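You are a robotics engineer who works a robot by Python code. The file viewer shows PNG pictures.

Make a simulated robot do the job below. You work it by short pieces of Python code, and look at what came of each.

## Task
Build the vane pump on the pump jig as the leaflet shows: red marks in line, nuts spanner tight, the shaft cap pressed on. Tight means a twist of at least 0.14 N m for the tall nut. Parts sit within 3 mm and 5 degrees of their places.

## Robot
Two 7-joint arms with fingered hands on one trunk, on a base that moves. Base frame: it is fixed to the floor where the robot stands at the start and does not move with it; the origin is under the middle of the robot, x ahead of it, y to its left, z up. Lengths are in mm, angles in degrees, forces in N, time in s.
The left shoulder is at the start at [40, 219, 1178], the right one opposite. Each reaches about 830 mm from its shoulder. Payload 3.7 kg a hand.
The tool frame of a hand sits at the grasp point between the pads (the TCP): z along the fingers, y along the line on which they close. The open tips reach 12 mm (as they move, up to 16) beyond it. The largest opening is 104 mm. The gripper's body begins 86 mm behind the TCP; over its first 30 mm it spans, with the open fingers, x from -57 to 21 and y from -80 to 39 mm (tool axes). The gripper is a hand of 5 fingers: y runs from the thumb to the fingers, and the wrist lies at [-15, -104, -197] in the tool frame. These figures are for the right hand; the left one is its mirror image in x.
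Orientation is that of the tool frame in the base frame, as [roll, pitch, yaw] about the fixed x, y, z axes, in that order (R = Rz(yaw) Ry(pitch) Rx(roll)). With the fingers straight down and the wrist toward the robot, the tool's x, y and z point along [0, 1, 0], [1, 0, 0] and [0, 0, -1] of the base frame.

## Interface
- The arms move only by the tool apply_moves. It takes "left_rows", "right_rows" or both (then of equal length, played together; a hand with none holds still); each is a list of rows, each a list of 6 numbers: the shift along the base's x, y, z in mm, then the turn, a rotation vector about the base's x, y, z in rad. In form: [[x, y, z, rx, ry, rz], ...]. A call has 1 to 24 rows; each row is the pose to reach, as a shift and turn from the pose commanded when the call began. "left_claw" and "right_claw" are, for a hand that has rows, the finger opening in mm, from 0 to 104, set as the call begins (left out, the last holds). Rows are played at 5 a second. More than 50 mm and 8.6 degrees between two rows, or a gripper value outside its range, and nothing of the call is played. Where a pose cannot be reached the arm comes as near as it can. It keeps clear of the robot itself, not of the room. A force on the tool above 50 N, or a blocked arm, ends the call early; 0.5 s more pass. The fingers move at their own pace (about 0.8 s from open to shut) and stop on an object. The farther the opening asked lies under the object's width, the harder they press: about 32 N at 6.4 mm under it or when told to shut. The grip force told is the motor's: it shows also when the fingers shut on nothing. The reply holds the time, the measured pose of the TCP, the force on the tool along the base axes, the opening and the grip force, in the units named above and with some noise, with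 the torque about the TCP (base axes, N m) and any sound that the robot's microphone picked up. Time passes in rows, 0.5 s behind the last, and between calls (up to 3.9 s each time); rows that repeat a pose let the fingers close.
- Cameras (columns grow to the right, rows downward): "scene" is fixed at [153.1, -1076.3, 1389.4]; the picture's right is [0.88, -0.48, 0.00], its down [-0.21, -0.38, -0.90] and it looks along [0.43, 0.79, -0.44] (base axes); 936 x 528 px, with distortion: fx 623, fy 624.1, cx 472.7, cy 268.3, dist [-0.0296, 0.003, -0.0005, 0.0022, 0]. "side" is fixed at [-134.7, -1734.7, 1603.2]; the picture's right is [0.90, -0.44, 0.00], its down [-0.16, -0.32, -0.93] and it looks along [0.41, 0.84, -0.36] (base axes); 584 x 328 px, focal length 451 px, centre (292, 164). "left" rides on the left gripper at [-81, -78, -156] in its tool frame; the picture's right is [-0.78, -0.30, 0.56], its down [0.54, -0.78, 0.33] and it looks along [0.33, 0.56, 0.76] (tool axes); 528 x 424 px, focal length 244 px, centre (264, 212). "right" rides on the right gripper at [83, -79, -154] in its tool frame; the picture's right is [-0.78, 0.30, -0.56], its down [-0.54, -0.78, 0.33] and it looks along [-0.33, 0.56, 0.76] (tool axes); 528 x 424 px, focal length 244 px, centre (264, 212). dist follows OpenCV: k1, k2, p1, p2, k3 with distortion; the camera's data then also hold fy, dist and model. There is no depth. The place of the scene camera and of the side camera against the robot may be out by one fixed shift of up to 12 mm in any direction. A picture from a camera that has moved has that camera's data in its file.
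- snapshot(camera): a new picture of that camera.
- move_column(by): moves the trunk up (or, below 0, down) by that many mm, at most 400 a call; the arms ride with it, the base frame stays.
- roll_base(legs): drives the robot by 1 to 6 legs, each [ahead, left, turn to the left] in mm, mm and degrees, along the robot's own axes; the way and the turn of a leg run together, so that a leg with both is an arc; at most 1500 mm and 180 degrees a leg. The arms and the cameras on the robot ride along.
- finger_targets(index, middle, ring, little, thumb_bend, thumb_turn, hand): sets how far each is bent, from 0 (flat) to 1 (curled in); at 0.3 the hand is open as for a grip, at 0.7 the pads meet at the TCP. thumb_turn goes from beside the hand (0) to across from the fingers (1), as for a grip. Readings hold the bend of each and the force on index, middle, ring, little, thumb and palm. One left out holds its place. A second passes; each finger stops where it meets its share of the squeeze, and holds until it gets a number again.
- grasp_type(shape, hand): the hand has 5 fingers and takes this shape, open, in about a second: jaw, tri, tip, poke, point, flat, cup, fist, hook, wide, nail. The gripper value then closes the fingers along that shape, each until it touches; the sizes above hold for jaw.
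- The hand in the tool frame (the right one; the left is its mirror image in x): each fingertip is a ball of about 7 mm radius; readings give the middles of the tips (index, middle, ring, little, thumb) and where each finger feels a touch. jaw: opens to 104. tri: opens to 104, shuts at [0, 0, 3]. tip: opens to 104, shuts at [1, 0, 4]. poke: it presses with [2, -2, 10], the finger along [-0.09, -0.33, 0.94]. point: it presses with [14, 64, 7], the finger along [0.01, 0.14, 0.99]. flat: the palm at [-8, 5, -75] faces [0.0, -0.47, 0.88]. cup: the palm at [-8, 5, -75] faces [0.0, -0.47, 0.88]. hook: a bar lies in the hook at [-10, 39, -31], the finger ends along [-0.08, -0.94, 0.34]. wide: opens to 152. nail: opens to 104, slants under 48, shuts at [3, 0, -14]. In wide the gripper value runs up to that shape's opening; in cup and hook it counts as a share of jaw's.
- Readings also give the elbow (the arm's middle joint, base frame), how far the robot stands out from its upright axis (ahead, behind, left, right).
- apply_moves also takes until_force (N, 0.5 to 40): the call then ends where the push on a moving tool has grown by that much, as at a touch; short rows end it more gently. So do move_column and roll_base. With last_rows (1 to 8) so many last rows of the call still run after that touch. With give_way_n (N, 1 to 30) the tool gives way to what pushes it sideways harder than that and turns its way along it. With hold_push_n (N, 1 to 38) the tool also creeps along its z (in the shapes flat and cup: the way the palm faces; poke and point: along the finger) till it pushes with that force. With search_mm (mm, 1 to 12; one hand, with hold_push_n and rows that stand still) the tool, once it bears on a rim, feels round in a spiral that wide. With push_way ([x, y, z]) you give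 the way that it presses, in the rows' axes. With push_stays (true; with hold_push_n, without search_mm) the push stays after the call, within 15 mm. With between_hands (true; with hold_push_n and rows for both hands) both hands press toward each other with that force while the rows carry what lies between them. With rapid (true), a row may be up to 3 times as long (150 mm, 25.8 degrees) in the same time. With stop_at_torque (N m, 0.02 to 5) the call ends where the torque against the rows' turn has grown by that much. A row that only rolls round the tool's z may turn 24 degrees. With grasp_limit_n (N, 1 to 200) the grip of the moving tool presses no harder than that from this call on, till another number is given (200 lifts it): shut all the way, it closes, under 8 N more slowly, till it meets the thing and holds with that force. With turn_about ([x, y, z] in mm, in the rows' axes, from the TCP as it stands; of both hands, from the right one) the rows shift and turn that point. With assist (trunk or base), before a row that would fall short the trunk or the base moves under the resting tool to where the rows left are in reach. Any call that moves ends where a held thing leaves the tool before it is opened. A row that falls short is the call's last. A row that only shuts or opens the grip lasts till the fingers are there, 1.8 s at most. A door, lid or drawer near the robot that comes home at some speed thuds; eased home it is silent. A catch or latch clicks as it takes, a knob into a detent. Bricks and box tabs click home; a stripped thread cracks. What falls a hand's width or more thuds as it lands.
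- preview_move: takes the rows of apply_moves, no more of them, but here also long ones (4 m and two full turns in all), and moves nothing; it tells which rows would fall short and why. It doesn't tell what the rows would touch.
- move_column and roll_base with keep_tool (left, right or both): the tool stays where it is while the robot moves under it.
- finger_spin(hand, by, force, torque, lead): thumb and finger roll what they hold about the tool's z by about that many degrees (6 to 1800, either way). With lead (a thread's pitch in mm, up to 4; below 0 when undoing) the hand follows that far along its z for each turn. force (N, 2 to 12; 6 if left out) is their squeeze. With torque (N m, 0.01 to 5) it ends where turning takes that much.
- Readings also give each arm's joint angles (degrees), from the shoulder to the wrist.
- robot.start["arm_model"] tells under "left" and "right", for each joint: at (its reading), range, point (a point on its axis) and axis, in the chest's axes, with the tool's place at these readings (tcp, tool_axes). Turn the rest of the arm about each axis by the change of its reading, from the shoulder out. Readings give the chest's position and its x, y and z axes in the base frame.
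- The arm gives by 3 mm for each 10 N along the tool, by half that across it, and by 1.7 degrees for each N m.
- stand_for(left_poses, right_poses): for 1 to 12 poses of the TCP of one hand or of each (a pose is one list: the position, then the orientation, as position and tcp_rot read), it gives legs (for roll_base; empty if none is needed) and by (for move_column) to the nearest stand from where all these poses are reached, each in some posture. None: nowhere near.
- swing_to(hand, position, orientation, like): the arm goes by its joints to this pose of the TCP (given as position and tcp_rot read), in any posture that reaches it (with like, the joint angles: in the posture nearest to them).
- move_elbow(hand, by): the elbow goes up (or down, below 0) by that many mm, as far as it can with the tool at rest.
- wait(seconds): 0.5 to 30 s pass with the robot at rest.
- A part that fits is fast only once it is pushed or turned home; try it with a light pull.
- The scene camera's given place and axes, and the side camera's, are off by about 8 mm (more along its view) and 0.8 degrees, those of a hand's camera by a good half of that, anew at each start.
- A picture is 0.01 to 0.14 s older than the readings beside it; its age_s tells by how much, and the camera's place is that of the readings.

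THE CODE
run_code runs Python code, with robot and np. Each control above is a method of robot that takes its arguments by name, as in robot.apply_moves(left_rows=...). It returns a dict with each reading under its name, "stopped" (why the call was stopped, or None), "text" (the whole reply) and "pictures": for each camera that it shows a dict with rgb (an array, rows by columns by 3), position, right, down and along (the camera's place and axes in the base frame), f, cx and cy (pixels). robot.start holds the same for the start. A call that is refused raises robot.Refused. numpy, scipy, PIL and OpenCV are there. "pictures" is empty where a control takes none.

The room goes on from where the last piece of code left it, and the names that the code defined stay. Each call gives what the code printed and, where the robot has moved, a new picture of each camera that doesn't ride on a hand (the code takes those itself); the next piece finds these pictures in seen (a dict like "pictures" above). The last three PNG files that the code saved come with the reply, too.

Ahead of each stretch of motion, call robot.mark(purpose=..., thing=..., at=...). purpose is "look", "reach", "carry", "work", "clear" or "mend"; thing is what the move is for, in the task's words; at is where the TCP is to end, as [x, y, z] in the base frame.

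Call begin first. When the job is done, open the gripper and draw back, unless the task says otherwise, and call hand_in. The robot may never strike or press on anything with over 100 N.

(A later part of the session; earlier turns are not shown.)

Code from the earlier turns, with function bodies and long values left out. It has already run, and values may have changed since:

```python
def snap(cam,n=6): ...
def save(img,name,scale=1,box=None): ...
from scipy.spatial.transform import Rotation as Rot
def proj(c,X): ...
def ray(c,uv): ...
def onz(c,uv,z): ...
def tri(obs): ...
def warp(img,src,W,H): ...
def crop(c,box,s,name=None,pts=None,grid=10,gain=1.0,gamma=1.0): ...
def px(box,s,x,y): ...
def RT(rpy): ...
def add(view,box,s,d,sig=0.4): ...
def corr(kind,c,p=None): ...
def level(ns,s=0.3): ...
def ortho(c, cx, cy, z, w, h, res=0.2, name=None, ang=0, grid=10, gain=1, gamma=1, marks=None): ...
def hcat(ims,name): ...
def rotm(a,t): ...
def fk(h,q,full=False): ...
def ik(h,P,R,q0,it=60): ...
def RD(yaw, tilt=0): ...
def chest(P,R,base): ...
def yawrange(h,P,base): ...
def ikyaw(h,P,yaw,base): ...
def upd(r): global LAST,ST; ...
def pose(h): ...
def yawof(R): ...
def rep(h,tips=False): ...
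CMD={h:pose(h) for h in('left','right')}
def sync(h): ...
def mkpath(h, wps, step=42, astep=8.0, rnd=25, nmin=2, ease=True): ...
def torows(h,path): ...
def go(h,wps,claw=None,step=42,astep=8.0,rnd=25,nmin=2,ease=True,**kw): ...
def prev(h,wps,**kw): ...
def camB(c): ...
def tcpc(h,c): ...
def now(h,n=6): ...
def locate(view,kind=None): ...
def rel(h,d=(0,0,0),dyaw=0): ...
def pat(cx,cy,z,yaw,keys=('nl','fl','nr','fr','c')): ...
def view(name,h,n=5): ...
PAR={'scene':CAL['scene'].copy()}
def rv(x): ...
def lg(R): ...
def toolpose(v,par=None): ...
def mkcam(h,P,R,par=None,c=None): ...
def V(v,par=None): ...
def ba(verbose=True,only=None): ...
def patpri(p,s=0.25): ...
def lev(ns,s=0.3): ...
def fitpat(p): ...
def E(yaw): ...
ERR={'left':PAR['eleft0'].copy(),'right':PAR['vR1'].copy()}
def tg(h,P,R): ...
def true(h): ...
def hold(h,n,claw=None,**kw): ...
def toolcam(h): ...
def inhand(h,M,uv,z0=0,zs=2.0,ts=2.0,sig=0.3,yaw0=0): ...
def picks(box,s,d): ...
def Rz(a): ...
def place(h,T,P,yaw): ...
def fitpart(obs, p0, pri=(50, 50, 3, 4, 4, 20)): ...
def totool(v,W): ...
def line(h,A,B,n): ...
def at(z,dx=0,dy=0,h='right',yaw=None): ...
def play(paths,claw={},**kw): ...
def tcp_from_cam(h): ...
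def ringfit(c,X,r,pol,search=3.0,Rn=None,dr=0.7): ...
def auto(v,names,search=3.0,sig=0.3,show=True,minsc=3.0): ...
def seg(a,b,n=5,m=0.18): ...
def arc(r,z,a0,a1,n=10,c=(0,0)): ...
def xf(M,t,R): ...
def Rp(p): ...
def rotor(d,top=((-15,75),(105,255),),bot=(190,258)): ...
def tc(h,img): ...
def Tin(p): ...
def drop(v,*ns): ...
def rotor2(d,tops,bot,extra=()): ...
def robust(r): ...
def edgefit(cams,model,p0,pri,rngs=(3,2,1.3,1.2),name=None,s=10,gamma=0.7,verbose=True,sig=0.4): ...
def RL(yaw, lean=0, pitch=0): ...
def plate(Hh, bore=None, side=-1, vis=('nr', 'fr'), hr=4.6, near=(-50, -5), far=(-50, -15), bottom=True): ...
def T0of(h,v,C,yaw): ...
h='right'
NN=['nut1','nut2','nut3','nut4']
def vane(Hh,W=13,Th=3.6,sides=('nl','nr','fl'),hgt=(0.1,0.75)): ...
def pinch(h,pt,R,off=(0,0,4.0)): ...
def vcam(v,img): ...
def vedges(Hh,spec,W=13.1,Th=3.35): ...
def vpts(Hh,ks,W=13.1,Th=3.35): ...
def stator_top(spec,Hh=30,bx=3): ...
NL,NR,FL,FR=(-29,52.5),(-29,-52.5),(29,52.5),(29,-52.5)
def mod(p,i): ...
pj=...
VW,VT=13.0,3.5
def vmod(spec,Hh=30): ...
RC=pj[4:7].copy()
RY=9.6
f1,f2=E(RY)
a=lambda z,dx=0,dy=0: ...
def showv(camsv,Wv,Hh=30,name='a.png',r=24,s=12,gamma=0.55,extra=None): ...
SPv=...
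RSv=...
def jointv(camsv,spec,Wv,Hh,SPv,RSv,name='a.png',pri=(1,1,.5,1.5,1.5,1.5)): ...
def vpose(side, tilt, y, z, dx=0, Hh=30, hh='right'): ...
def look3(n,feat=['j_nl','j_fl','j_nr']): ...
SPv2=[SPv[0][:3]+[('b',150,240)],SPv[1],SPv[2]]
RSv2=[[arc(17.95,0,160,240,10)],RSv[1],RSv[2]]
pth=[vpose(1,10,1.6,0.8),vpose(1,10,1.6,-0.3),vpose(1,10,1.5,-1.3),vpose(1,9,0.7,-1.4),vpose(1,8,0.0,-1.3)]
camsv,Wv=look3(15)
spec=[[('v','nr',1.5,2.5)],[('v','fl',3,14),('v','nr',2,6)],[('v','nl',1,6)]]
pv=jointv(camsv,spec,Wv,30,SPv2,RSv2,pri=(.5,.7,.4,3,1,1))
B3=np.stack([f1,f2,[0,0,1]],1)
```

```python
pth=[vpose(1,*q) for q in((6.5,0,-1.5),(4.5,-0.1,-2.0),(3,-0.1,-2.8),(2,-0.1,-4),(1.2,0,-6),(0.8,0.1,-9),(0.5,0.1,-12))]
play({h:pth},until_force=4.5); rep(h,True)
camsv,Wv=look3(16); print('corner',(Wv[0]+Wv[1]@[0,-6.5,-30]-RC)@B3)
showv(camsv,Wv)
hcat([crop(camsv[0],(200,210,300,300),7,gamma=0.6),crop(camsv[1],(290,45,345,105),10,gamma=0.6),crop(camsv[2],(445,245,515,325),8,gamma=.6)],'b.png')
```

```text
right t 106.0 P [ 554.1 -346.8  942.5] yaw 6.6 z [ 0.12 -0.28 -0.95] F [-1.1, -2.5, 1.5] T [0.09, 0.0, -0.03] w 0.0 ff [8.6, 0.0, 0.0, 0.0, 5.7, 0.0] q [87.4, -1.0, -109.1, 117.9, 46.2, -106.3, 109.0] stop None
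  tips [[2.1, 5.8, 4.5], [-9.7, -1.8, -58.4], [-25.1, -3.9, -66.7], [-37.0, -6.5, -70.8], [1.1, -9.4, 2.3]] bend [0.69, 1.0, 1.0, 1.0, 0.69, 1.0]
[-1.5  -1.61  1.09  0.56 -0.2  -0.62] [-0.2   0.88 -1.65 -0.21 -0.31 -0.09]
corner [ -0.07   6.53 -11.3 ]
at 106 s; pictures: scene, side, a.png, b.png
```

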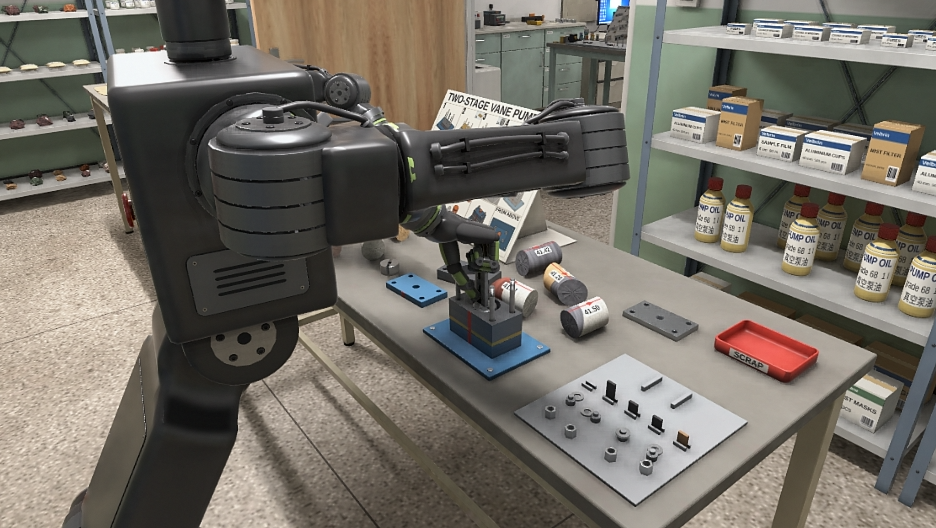

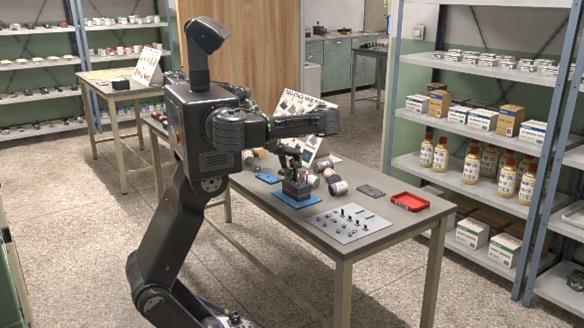

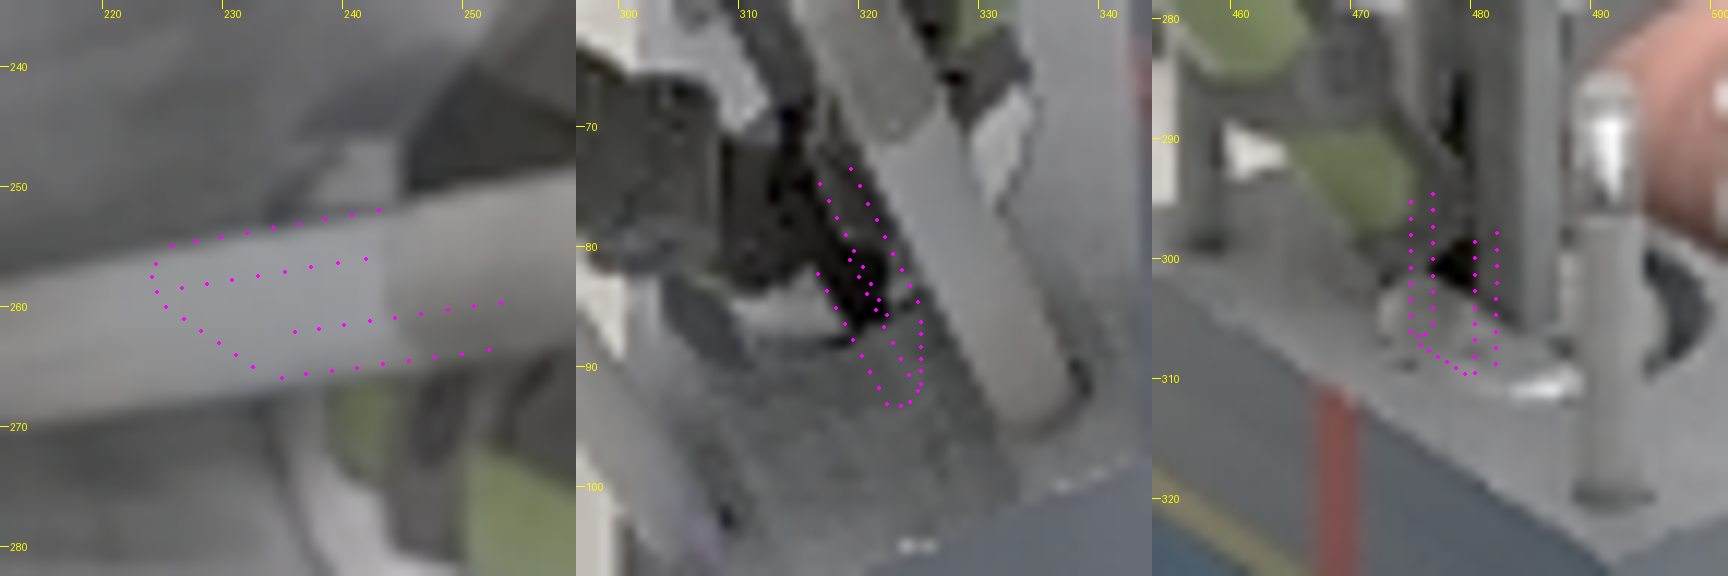

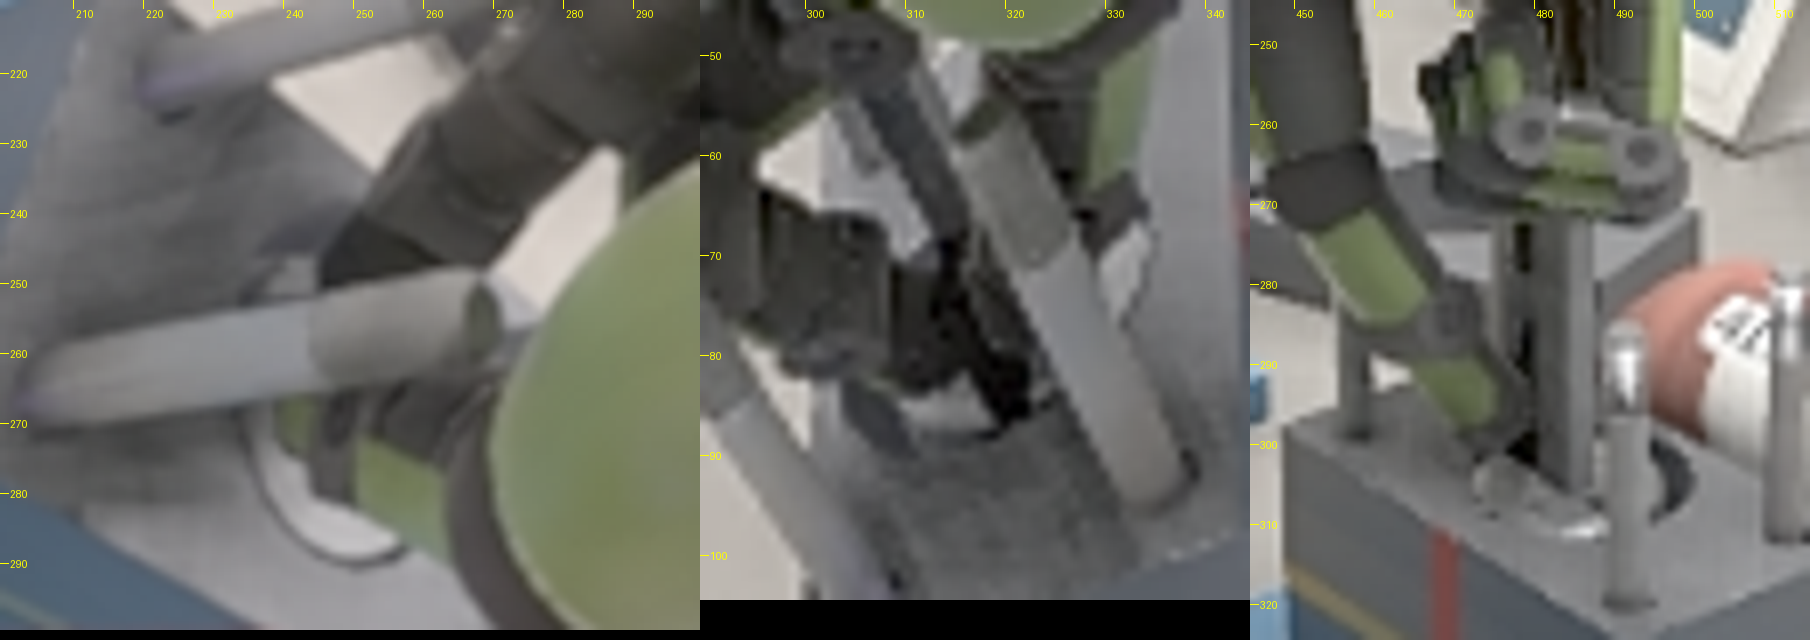

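```python
robot.mark(purpose='clear',thing='vane',at=[555,-350,1005])
A=CMD[h]; 
pth=[rel(h,(0,-0.5,0.3)),rel(h,(0,-1,1)),rel(h,(0,-1,3))]+mkpath(h,[rel(h,(0,-1,25)),(A[0]+[0,-3,65],RL(8,14))],step=22,rnd=8)
play({h:pth},{h:12}); rep(h,True)
R17=view('R17','right',8); L27=view('L27','left',8); S7=snap('scene',8)
hcat([crop(R17,(150,220,250,320),7,gamma=0.6),crop(L27,(290,45,345,105),10,gamma=0.6),crop(S7,(445,265,515,325),8,gamma=.6)],'b.png')
```

```text
right t 108.6 P [ 552.7 -349.3 1005.5] yaw 7.6 z [ 0.04 -0.23 -0.97] F [-0.1, 0.9, 1.1] T [0.0, 0.0, 0.03] w 12.8 ff [0.0, 0.0, 0.1, 0.1, 0.0, 0.0] q [96.5, 4.1, -100.2, 121.5, 59.1, -102.4, 104.6] stop None
  tips [[-0.2, 12.7, 3.4], [-7.7, -4.1, -47.9], [-25.2, -7.3, -55.3], [-35.6, -8.1, -62.2], [-0.2, -14.3, 3.0]] bend [0.64, 0.93, 0.95, 0.96, 0.65, 1.0]
at 109 s; pictures: scene, side, b.png
```

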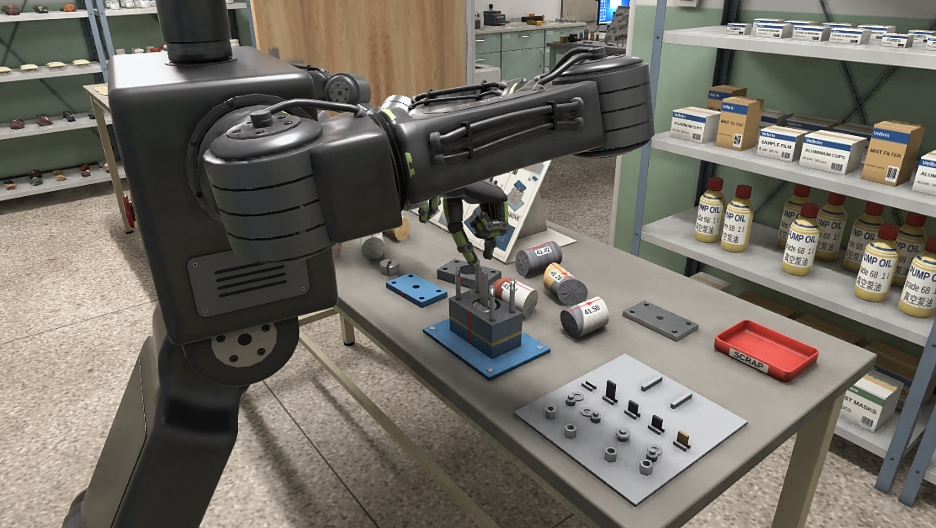

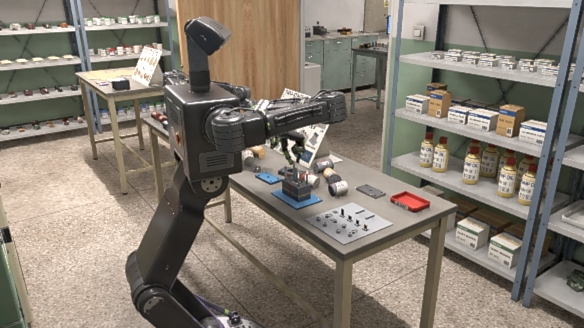

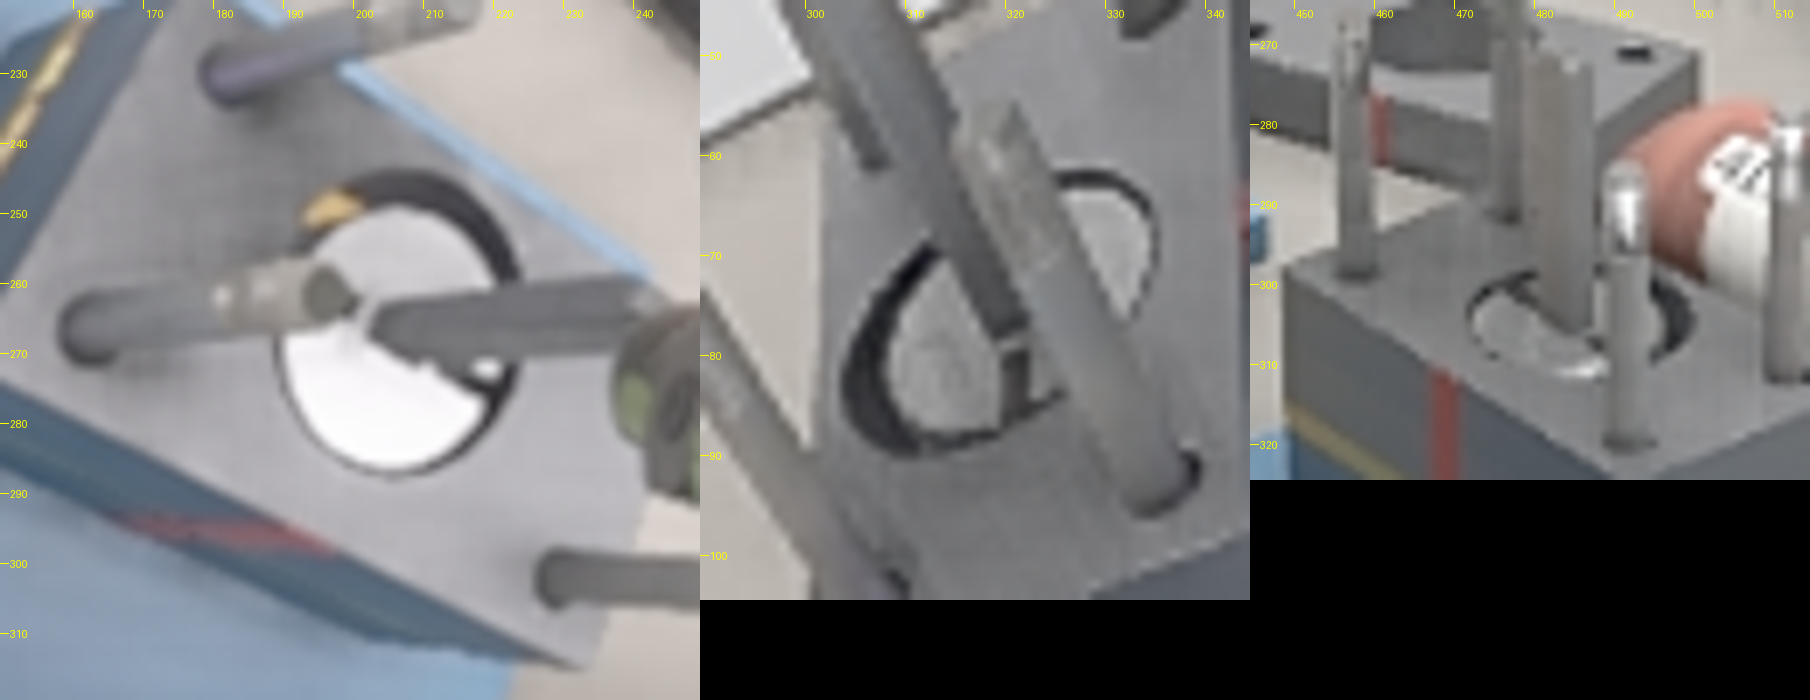

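```python
V2=np.array([625.0,-573.9,894.1]); ERR[h]=PAR['eright2'].copy(); print(ERR[h])
robot.mark(purpose='reach',thing='vane',at=[625,-574,893])
OFF=(1.0,-0.8,3.7); Rg=RL(9.8,12); GP=V2+[0,0,-5.0]
go(h,[tg(h,(585,-450,1012),RL(9,13)),pinch(h,GP+[-3,10,70],Rg,OFF),pinch(h,GP+[0,0,35],Rg,OFF),pinch(h,GP,Rg,OFF)],claw=18,step=38,rnd=14); rep(h,True)
R18=view('R18','right',6)
auto('R18',NN+['w1','w2'],3,minsc=5); ba(False); print(PAR['vR18'])
c=V('R18'); crop(R18,(190,210,300,310),8,'a.png',gamma=.7,pts=proj(c,xf(vane(30,13,3.5,('nl','nr','fl')),V2,Rz(9.8))[:,:3]))
P,R=toolpose('R18'); print(R.T@(GP-P))
```

```text
[-0.99 -0.92  0.42 -0.03  0.03 -0.46]
right t 111.7 P [ 625.6 -573.7  895.7] yaw 9.7 z [ 0.04 -0.2  -0.98] F [0.6, 0.0, 0.3] T [0.0, -0.02, -0.01] w 18.0 ff [0.0, 0.0, 0.0, 0.0, 0.0, 0.0] q [87.3, 50.6, -117.8, 126.3, 28.1, -69.6, 82.4] stop None
  tips [[1.3, 15.8, 4.3], [-8.3, -3.4, -47.0], [-25.2, -7.3, -55.3], [-35.6, -8.1, -62.2], [0.1, -17.4, 2.8]] bend [0.62, 0.93, 0.95, 0.96, 0.63, 1.0]
[-1.16 -0.93  2.04  0.41 -0.07 -0.43]
[ 1.28 -0.65  5.3 ]
at 112 s; pictures: scene, side, f.png, a.png
```

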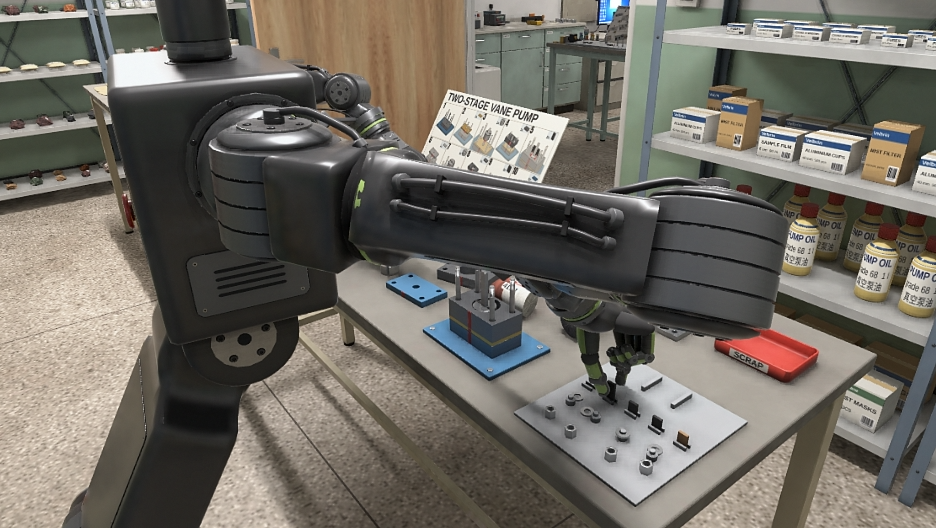

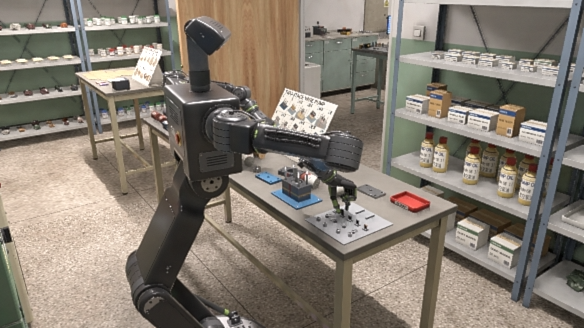

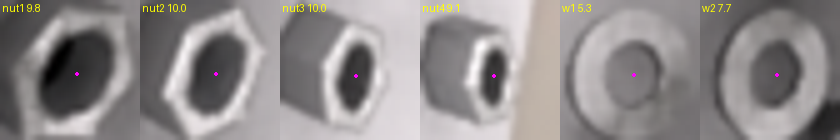

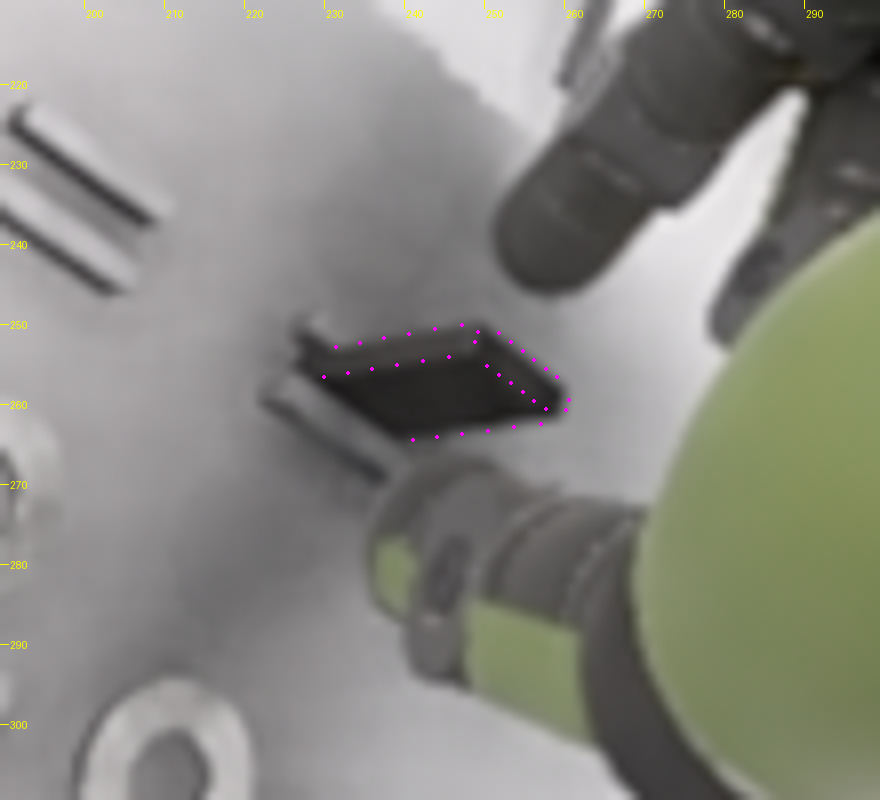

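```python
play({h:[rel(h,(0,0,-2))]},{h:0},grasp_limit_n=6); rep(h,True)
robot.mark(purpose='carry',thing='vane',at=[557,-374,942])
go(h,[rel(h,(0,0,14)),rel(h,(0,0,42))],step=18,rnd=5); rep(h,True)
R19=view('R19','right',8); S8=snap('scene',8)
auto('R19',NN+['w1','w2','j_fr'],3,minsc=6,show=False); ba(False); print(PAR['vR19'])
P,R=toolpose('R19'); Wv=(P+R@np.array([0.3,-1.2,-1.6]),R@(RL(0,12).T@Rz(4)))
camsv=[V('R19'),vcam('S0',S8)]; showv(camsv,Wv,r=28,s=14)
```

```text
right t 112.5 P [ 626.3 -575.2  893.7] yaw 9.7 z [ 0.04 -0.2  -0.98] F [-0.1, 0.9, 0.2] T [0.0, -0.05, -0.01] w 0.0 ff [0.8, 0.1, 0.1, 0.0, 0.9, 0.0] q [87.0, 50.5, -117.8, 126.0, 27.7, -69.5, 82.5] stop None
  tips [[0.9, 8.9, 3.8], [-8.3, -3.4, -47.0], [-25.2, -7.3, -55.3], [-35.6, -8.1, -62.2], [0.4, -8.1, 2.5]] bend [0.67, 0.93, 0.95, 0.96, 0.71, 1.0]
right t 114.6 P [ 624.3 -574.4  933.1] yaw 9.7 z [ 0.04 -0.2  -0.98] F [-0.1, 0.6, 0.5] T [-0.04, 0.01, -0.01] w 0.8 ff [5.5, 0.0, 0.0, 0.0, 5.5, 0.0] q [91.8, 52.6, -114.8, 129.7, 34.6, -72.1, 78.8] stop None
  tips [[0.9, 7.6, 3.5], [-8.0, -2.5, -59.4], [-24.8, -4.8, -66.3], [-37.7, -5.2, -71.0], [0.4, -5.5, 3.0]] bend [0.69, 1.0, 1.0, 1.0, 0.7, 1.0]
[-1.79 -1.16  0.92  0.45 -0.11 -0.41]
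at 115 s; pictures: scene, side, a.png
```

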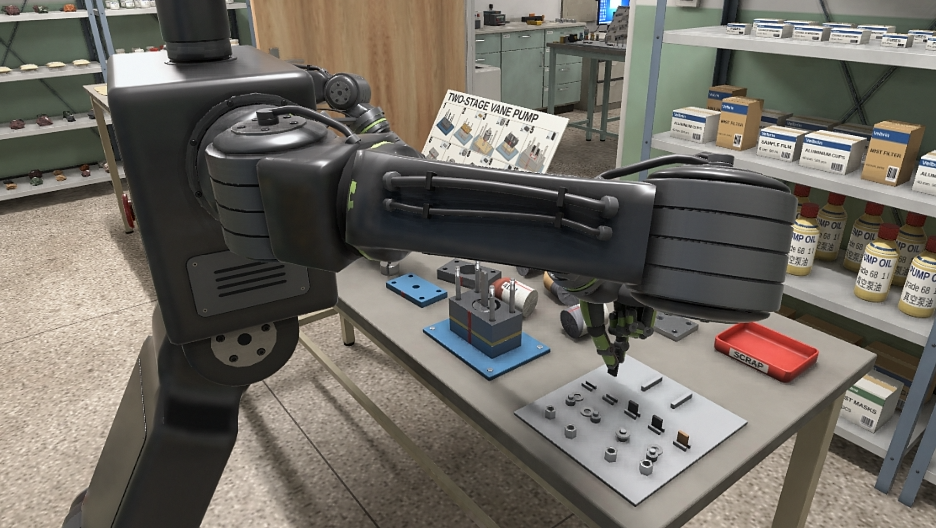

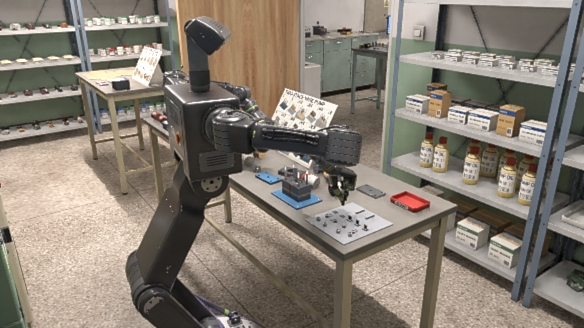

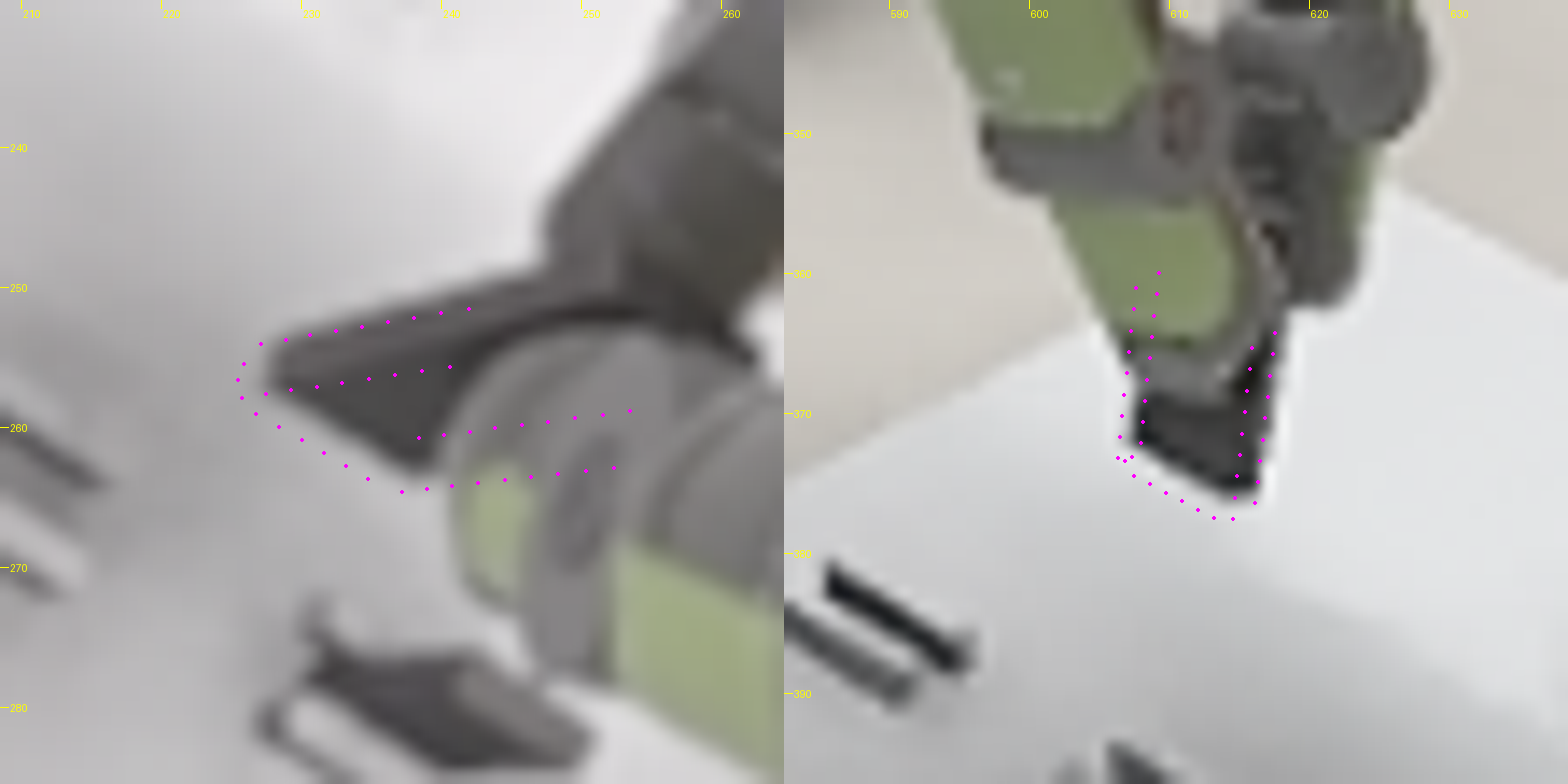

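```python
def fitv(camsv,spec,Wv,Hh=30,pri=(2,2,2,4,4,5),rngs=(3,2,1.2,1.0),name='a.png'):
    e=Rot.from_matrix(Wv[1]).as_euler('ZYX',degrees=True)
    p=edgefit(camsv,lambda p,i:xf(vedges(Hh,spec[i],VW,VT),p[:3],Rp(p)),[*Wv[0],e[2],e[1],e[0]],pri,name=name,rngs=rngs,s=16,gamma=1.0,sig=0.3)
    print('bottom',p[:3]+Rp(p)@[0,0,-Hh]); return p[:3],Rp(p)
spec=[[('v','fl',1.5,17),('v','nl',2,14),('b','nl','nr'),('b','nl','fl')],[('v','nl',1,4),('b','nl','nr'),('v','fr',1.5,14)]]
Wv=fitv(camsv,spec,(Wv[0]+[1,0,2],Rz(11)@rv([0,3,0])))
T=totool('R19',Wv); print(T,T[1].T@(np.array([0.65,1,3.3])-T[0]))
```

```text
edgefit [ 625.89 -573.12  937.11   -0.73    3.12   11.4 ] 
   sd [0.51 0.43 0.2  1.17 1.04 1.29] rms px 0.11
bottom [ 624.36 -573.82  907.16]
(array([ 0.16,  1.05, -3.8 ]), array([[ 0.04,  0.98, -0.19],
       [ 1.  , -0.03,  0.06],
       [ 0.05, -0.19, -0.98]])) [ 0.34 -0.86 -7.06]
at 115 s; pictures: a.png
```

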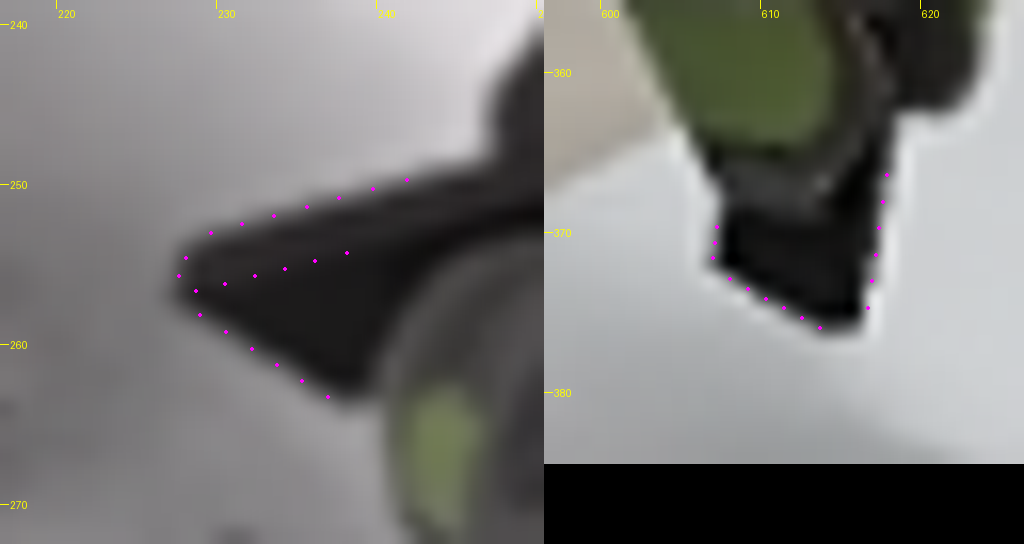

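```python
auto('R17',['j_nl','j_fl','j_nr'],3,show=False,minsc=4); PAR['vL27']=PAR['vL22'].copy(); auto('L27',['j_nl','j_fl','j_nr','s2_nl','s2_fl','s2_nr'],3,minsc=4,show=False); ba(False); print(PAR['vR17'])
cams=[V('L27'),V('R17'),vcam('S0',S7)]
SP=[[('e',NL,FL),('e',NL,NR),('e',FL,(29,0)),('e',(10,-52.5),NR),('b',-25,70),('b',190,245)],[('e',NL,FL),('e',NL,NR),('e',FL,(29,45)),('e',(29,25),(29,-5)),('e',NR,(-5,-52.5)),('b',-35,50),('b',130,275)],[('e',NL,NR),('e',NR,FR),('e',NL,(-20,52.5)),('b',100,200),('b',-60,0)]]
RS=[[arc(17.95,0,-15,70,10),arc(17.95,0,200,240,5)],[arc(17.95,0,-30,45,10),arc(17.95,0,130,258,14),seg((-2.26,-8,0),(-2.26,-17,0),5)],[arc(17.95,0,-50,-10,5),arc(17.95,0,110,170,6)]]
def mod(p,i):
    sh=p[8+3*i:11+3*i]
    return np.vstack([xf(stator_top(SP[i]),p[:3]+sh,Rz(p[3])),xf(np.vstack(RS[i]),p[4:7]+sh,Rz(p[7]))])
pj=edgefit(cams,mod,list(pj[:8])+[0]*9,[.6,.6,.3,.7,.4,.4,.3,1]+[.25]*9,name='c.png',rngs=(1.5,1.2,1.2),s=7)
RC=pj[4:7].copy(); ERR[h]=PAR['vR17'].copy()*0.5+PAR['vR14']*0.5
SLOT=RC-14.6*f2
w=[place(h,T,(610,-520,1012),10),place(h,T,SLOT+[4,-30,102],RY),place(h,T,SLOT+[0,-1,95],RY),vpose(-1,2,1.0,30),vpose(-1,4,1.0,4)]
go(h,w,step=34,rnd=12); rep(h,True)
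camsv,Wv=look3(20); print('corner',(Wv[0]+Wv[1]@[0,6.5,-30]-RC)@B3)
showv(camsv,Wv)
hcat([crop(camsv[0],(170,210,280,310),7,gamma=0.6),crop(camsv[1],(290,35,345,105),9,gamma=0.6),crop(camsv[2],(455,245,525,325),8,gamma=.6)],'b.png')
```

```text
[-2.04 -1.07  0.26  0.34 -0.15 -0.48]
edgefit [ 554.38 -360.4   925.37    9.43  554.93 -360.27  925.21   10.06   -0.02    0.02    0.08   -0.11   -0.03    0.18    0.16   -0.14   -0.08] 
   sd [0.17 0.19 0.17 0.13 0.17 0.21 0.21 0.68 0.17 0.21 0.19 0.16 0.18 0.2  0.19 0.22 0.19] rms px 0.24
right t 117.9 P [ 556.7 -375.2  955.6] yaw 8.3 z [ 0.09 -0.24 -0.96] F [-0.1, -0.2, -1.1] T [-0.01, -0.03, 0.01] w 0.8 ff [5.4, 0.1, 0.0, 0.1, 5.4, 0.1] q [91.1, 6.5, -109.3, 124.5, 46.9, -101.4, 108.1] stop None
  tips [[0.9, 7.6, 3.5], [-8.0, -2.5, -59.4], [-24.8, -4.8, -66.3], [-37.7, -5.2, -71.0], [0.4, -5.5, 3.0]] bend [0.69, 1.0, 1.0, 1.0, 0.7, 1.0]
[-1.69 -1.21  0.76  0.37 -0.11 -0.47] [-0.11  1.19 -1.75 -0.22 -0.31 -0.09]
corner [ 0.09 -9.1   4.35]
at 118 s; pictures: scene, side, c.png, a.png, b.png
```

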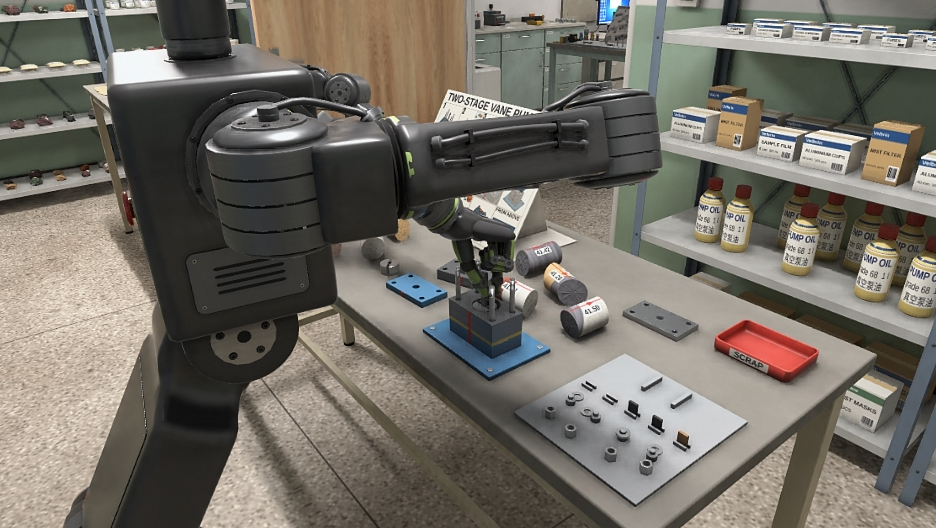

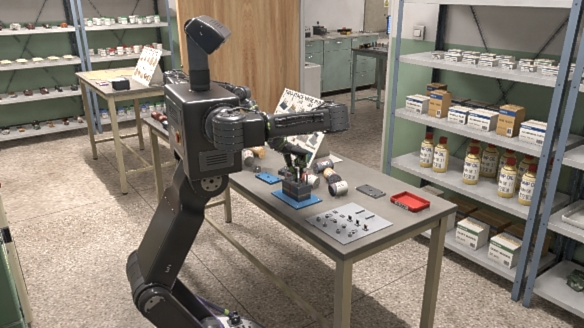

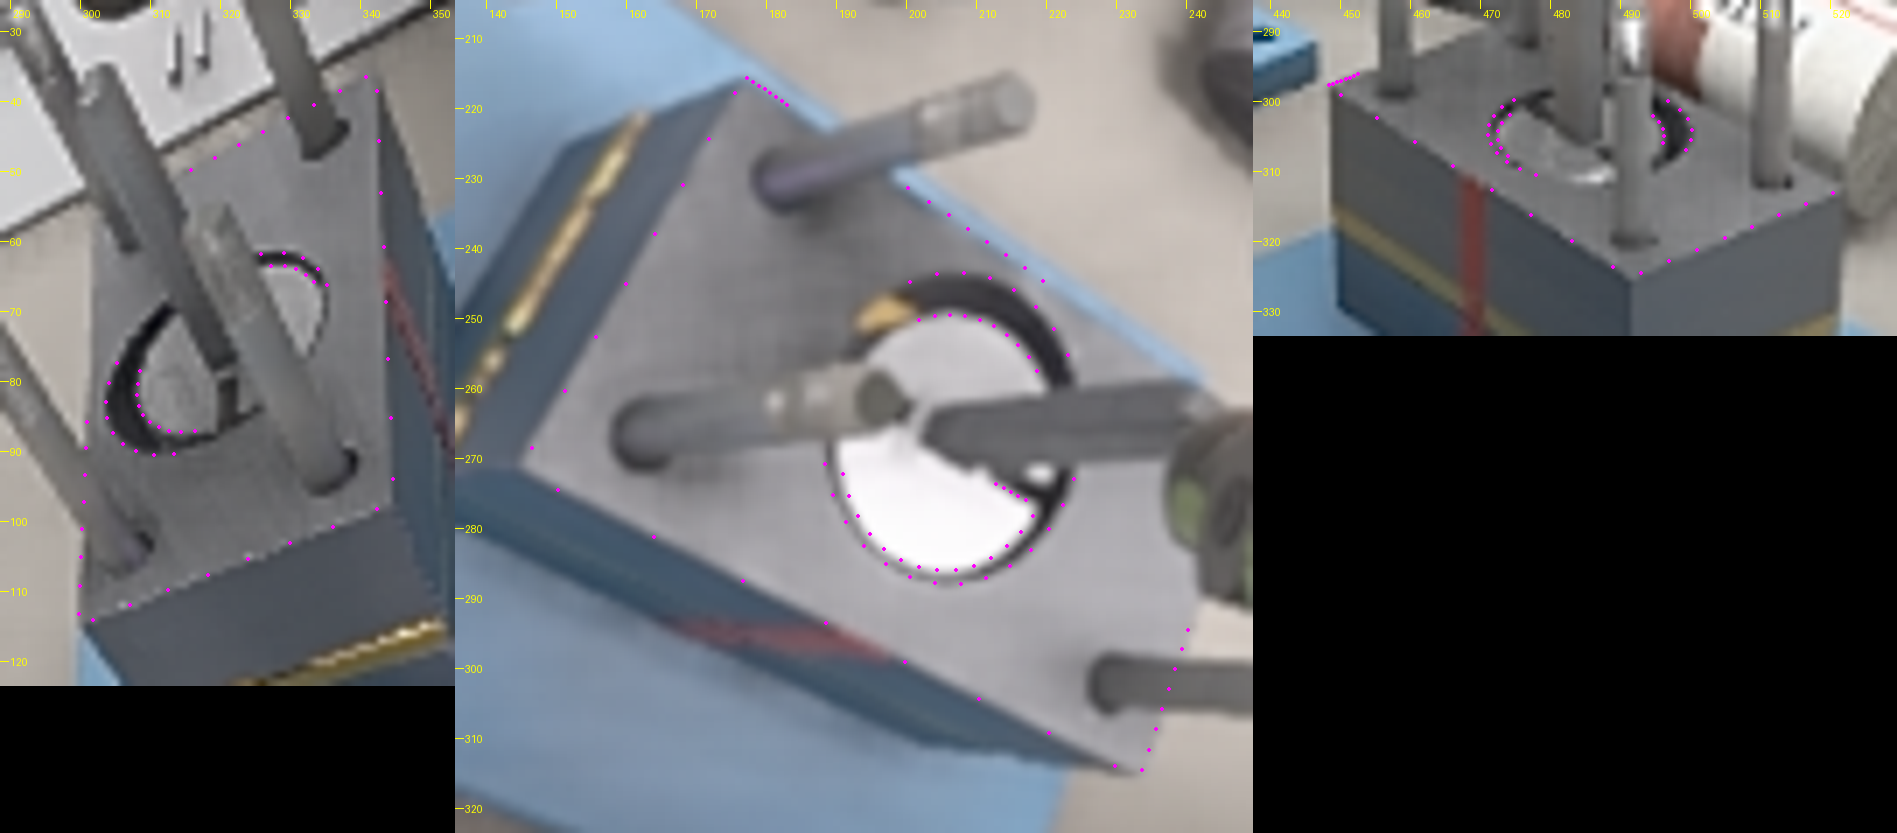

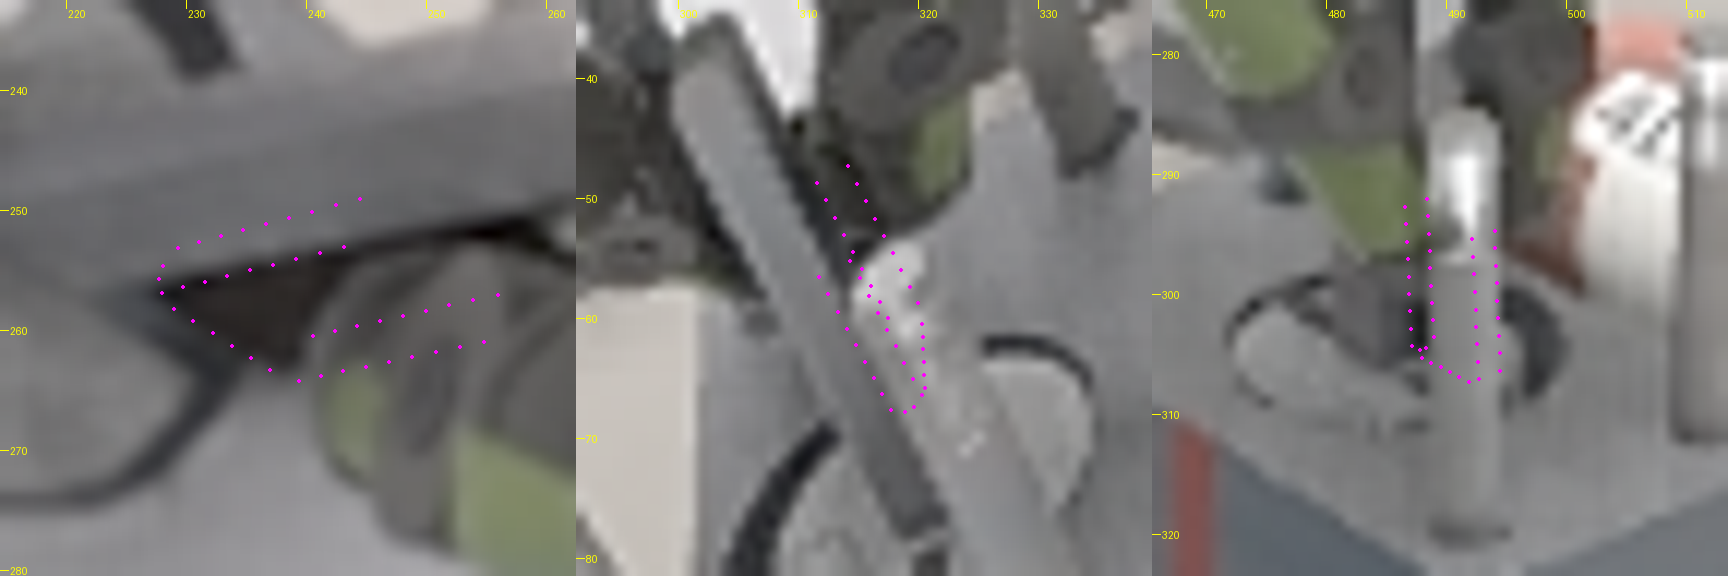

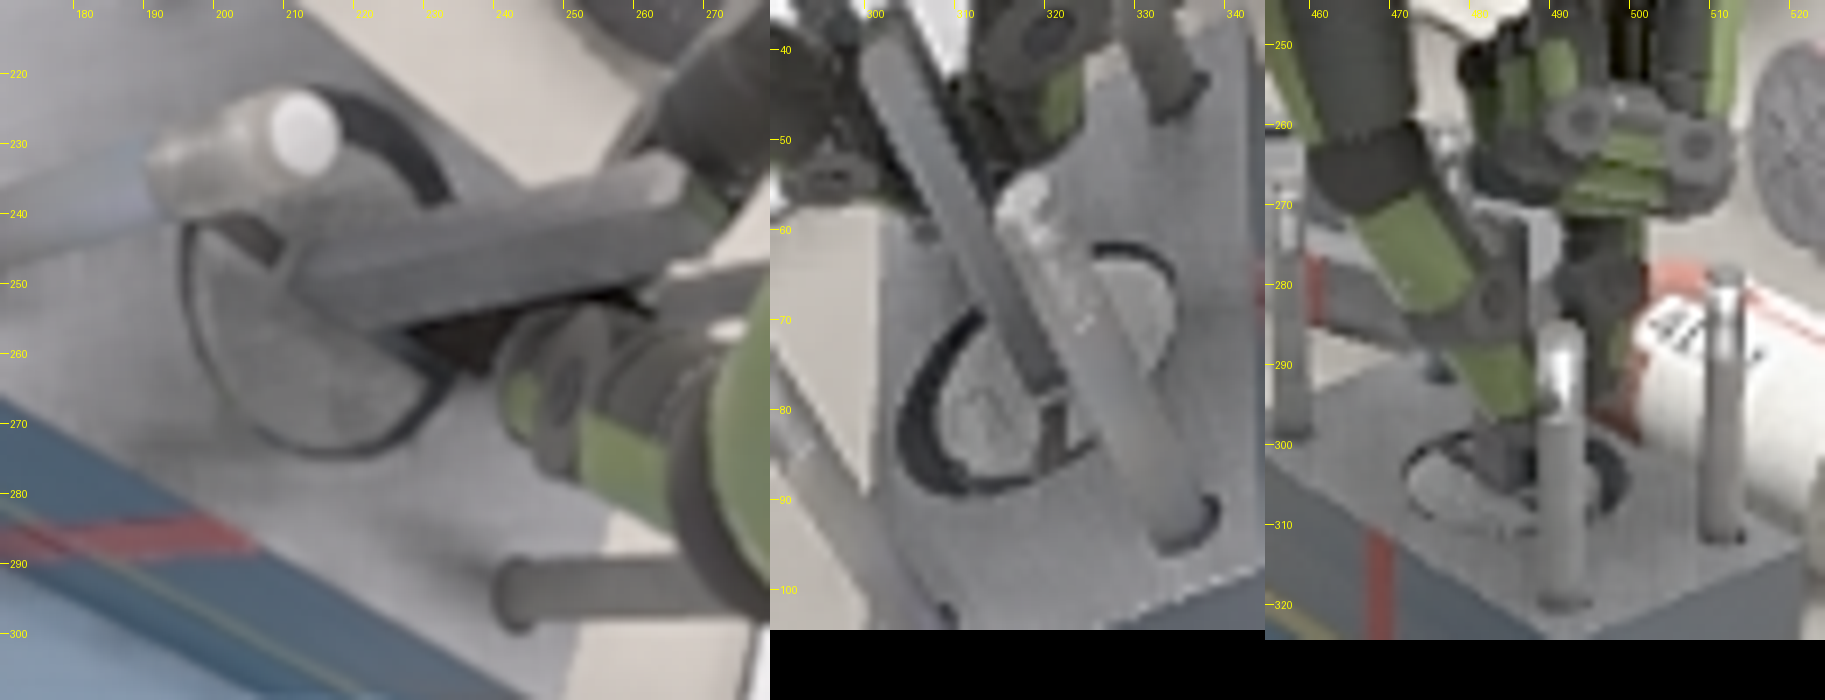

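```python
import inspect
print('before',vpose(-1,4,1.0,4)[0],CMD['right'][0])
ERR['right']=PAR['vR20'].copy()
print('after',vpose(-1,4,1.0,4)[0])
pth=[vpose(-1,4,0.7,1),vpose(-1,4,0.5,-0.7),vpose(-1,3,0.2,-1.8),vpose(-1,2,0.2,-3),vpose(-1,1,0.3,-6),vpose(-1,0.5,0.4,-11)]
robot.mark(purpose='work',thing='tall black vane',at=[float(x) for x in pth[-1][0]])
r=play({'right':pth},until_force=4.5); rep('right'); print(CMD['right'][0],pth[-1][0])
camsv,Wv=look3(21); showv(camsv,Wv,30)
print(Wv[0], Wv[0]+Wv[1]@[0,0,-30]-RC)
```

```text
before [ 558.31 -373.61  955.49] [ 558.31 -373.61  955.49]
after [ 558.13 -373.12  955.14]
ENDED EARLY stopped in row 6 (right hand): the force on the tool changed by as much as was asked; the commanded pose now lies on the row's line, as far along as the tool got
right t 119.8 P [ 555.8 -376.1  945.2] yaw 8.1 z [ 0.09 -0.19 -0.98] F [0.4, -0.6, 0.3] T [-0.01, -0.01, -0.02] w 2.3 ff [5.5, 0.1, 0.8, 0.0, 5.6, 0.0] q [89.4, 8.8, -110.1, 125.5, 43.5, -99.0, 109.2] stop stopped in row 6 (right hand): the force on the tool changed by as much as was asked; the commanded pose now lies on the row's line, as far along as the tool got
[ 558.24 -373.78  944.94] [ 558.3  -374.12  939.76]
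[-1.71 -1.64  0.51  0.65 -0.11 -0.43] [-0.04  1.19 -1.86 -0.21 -0.3  -0.09]
[ 557.22 -374.38  949.19] [  2.38 -14.51  -6.02]
at 120 s; pictures: scene, side, a.png
```

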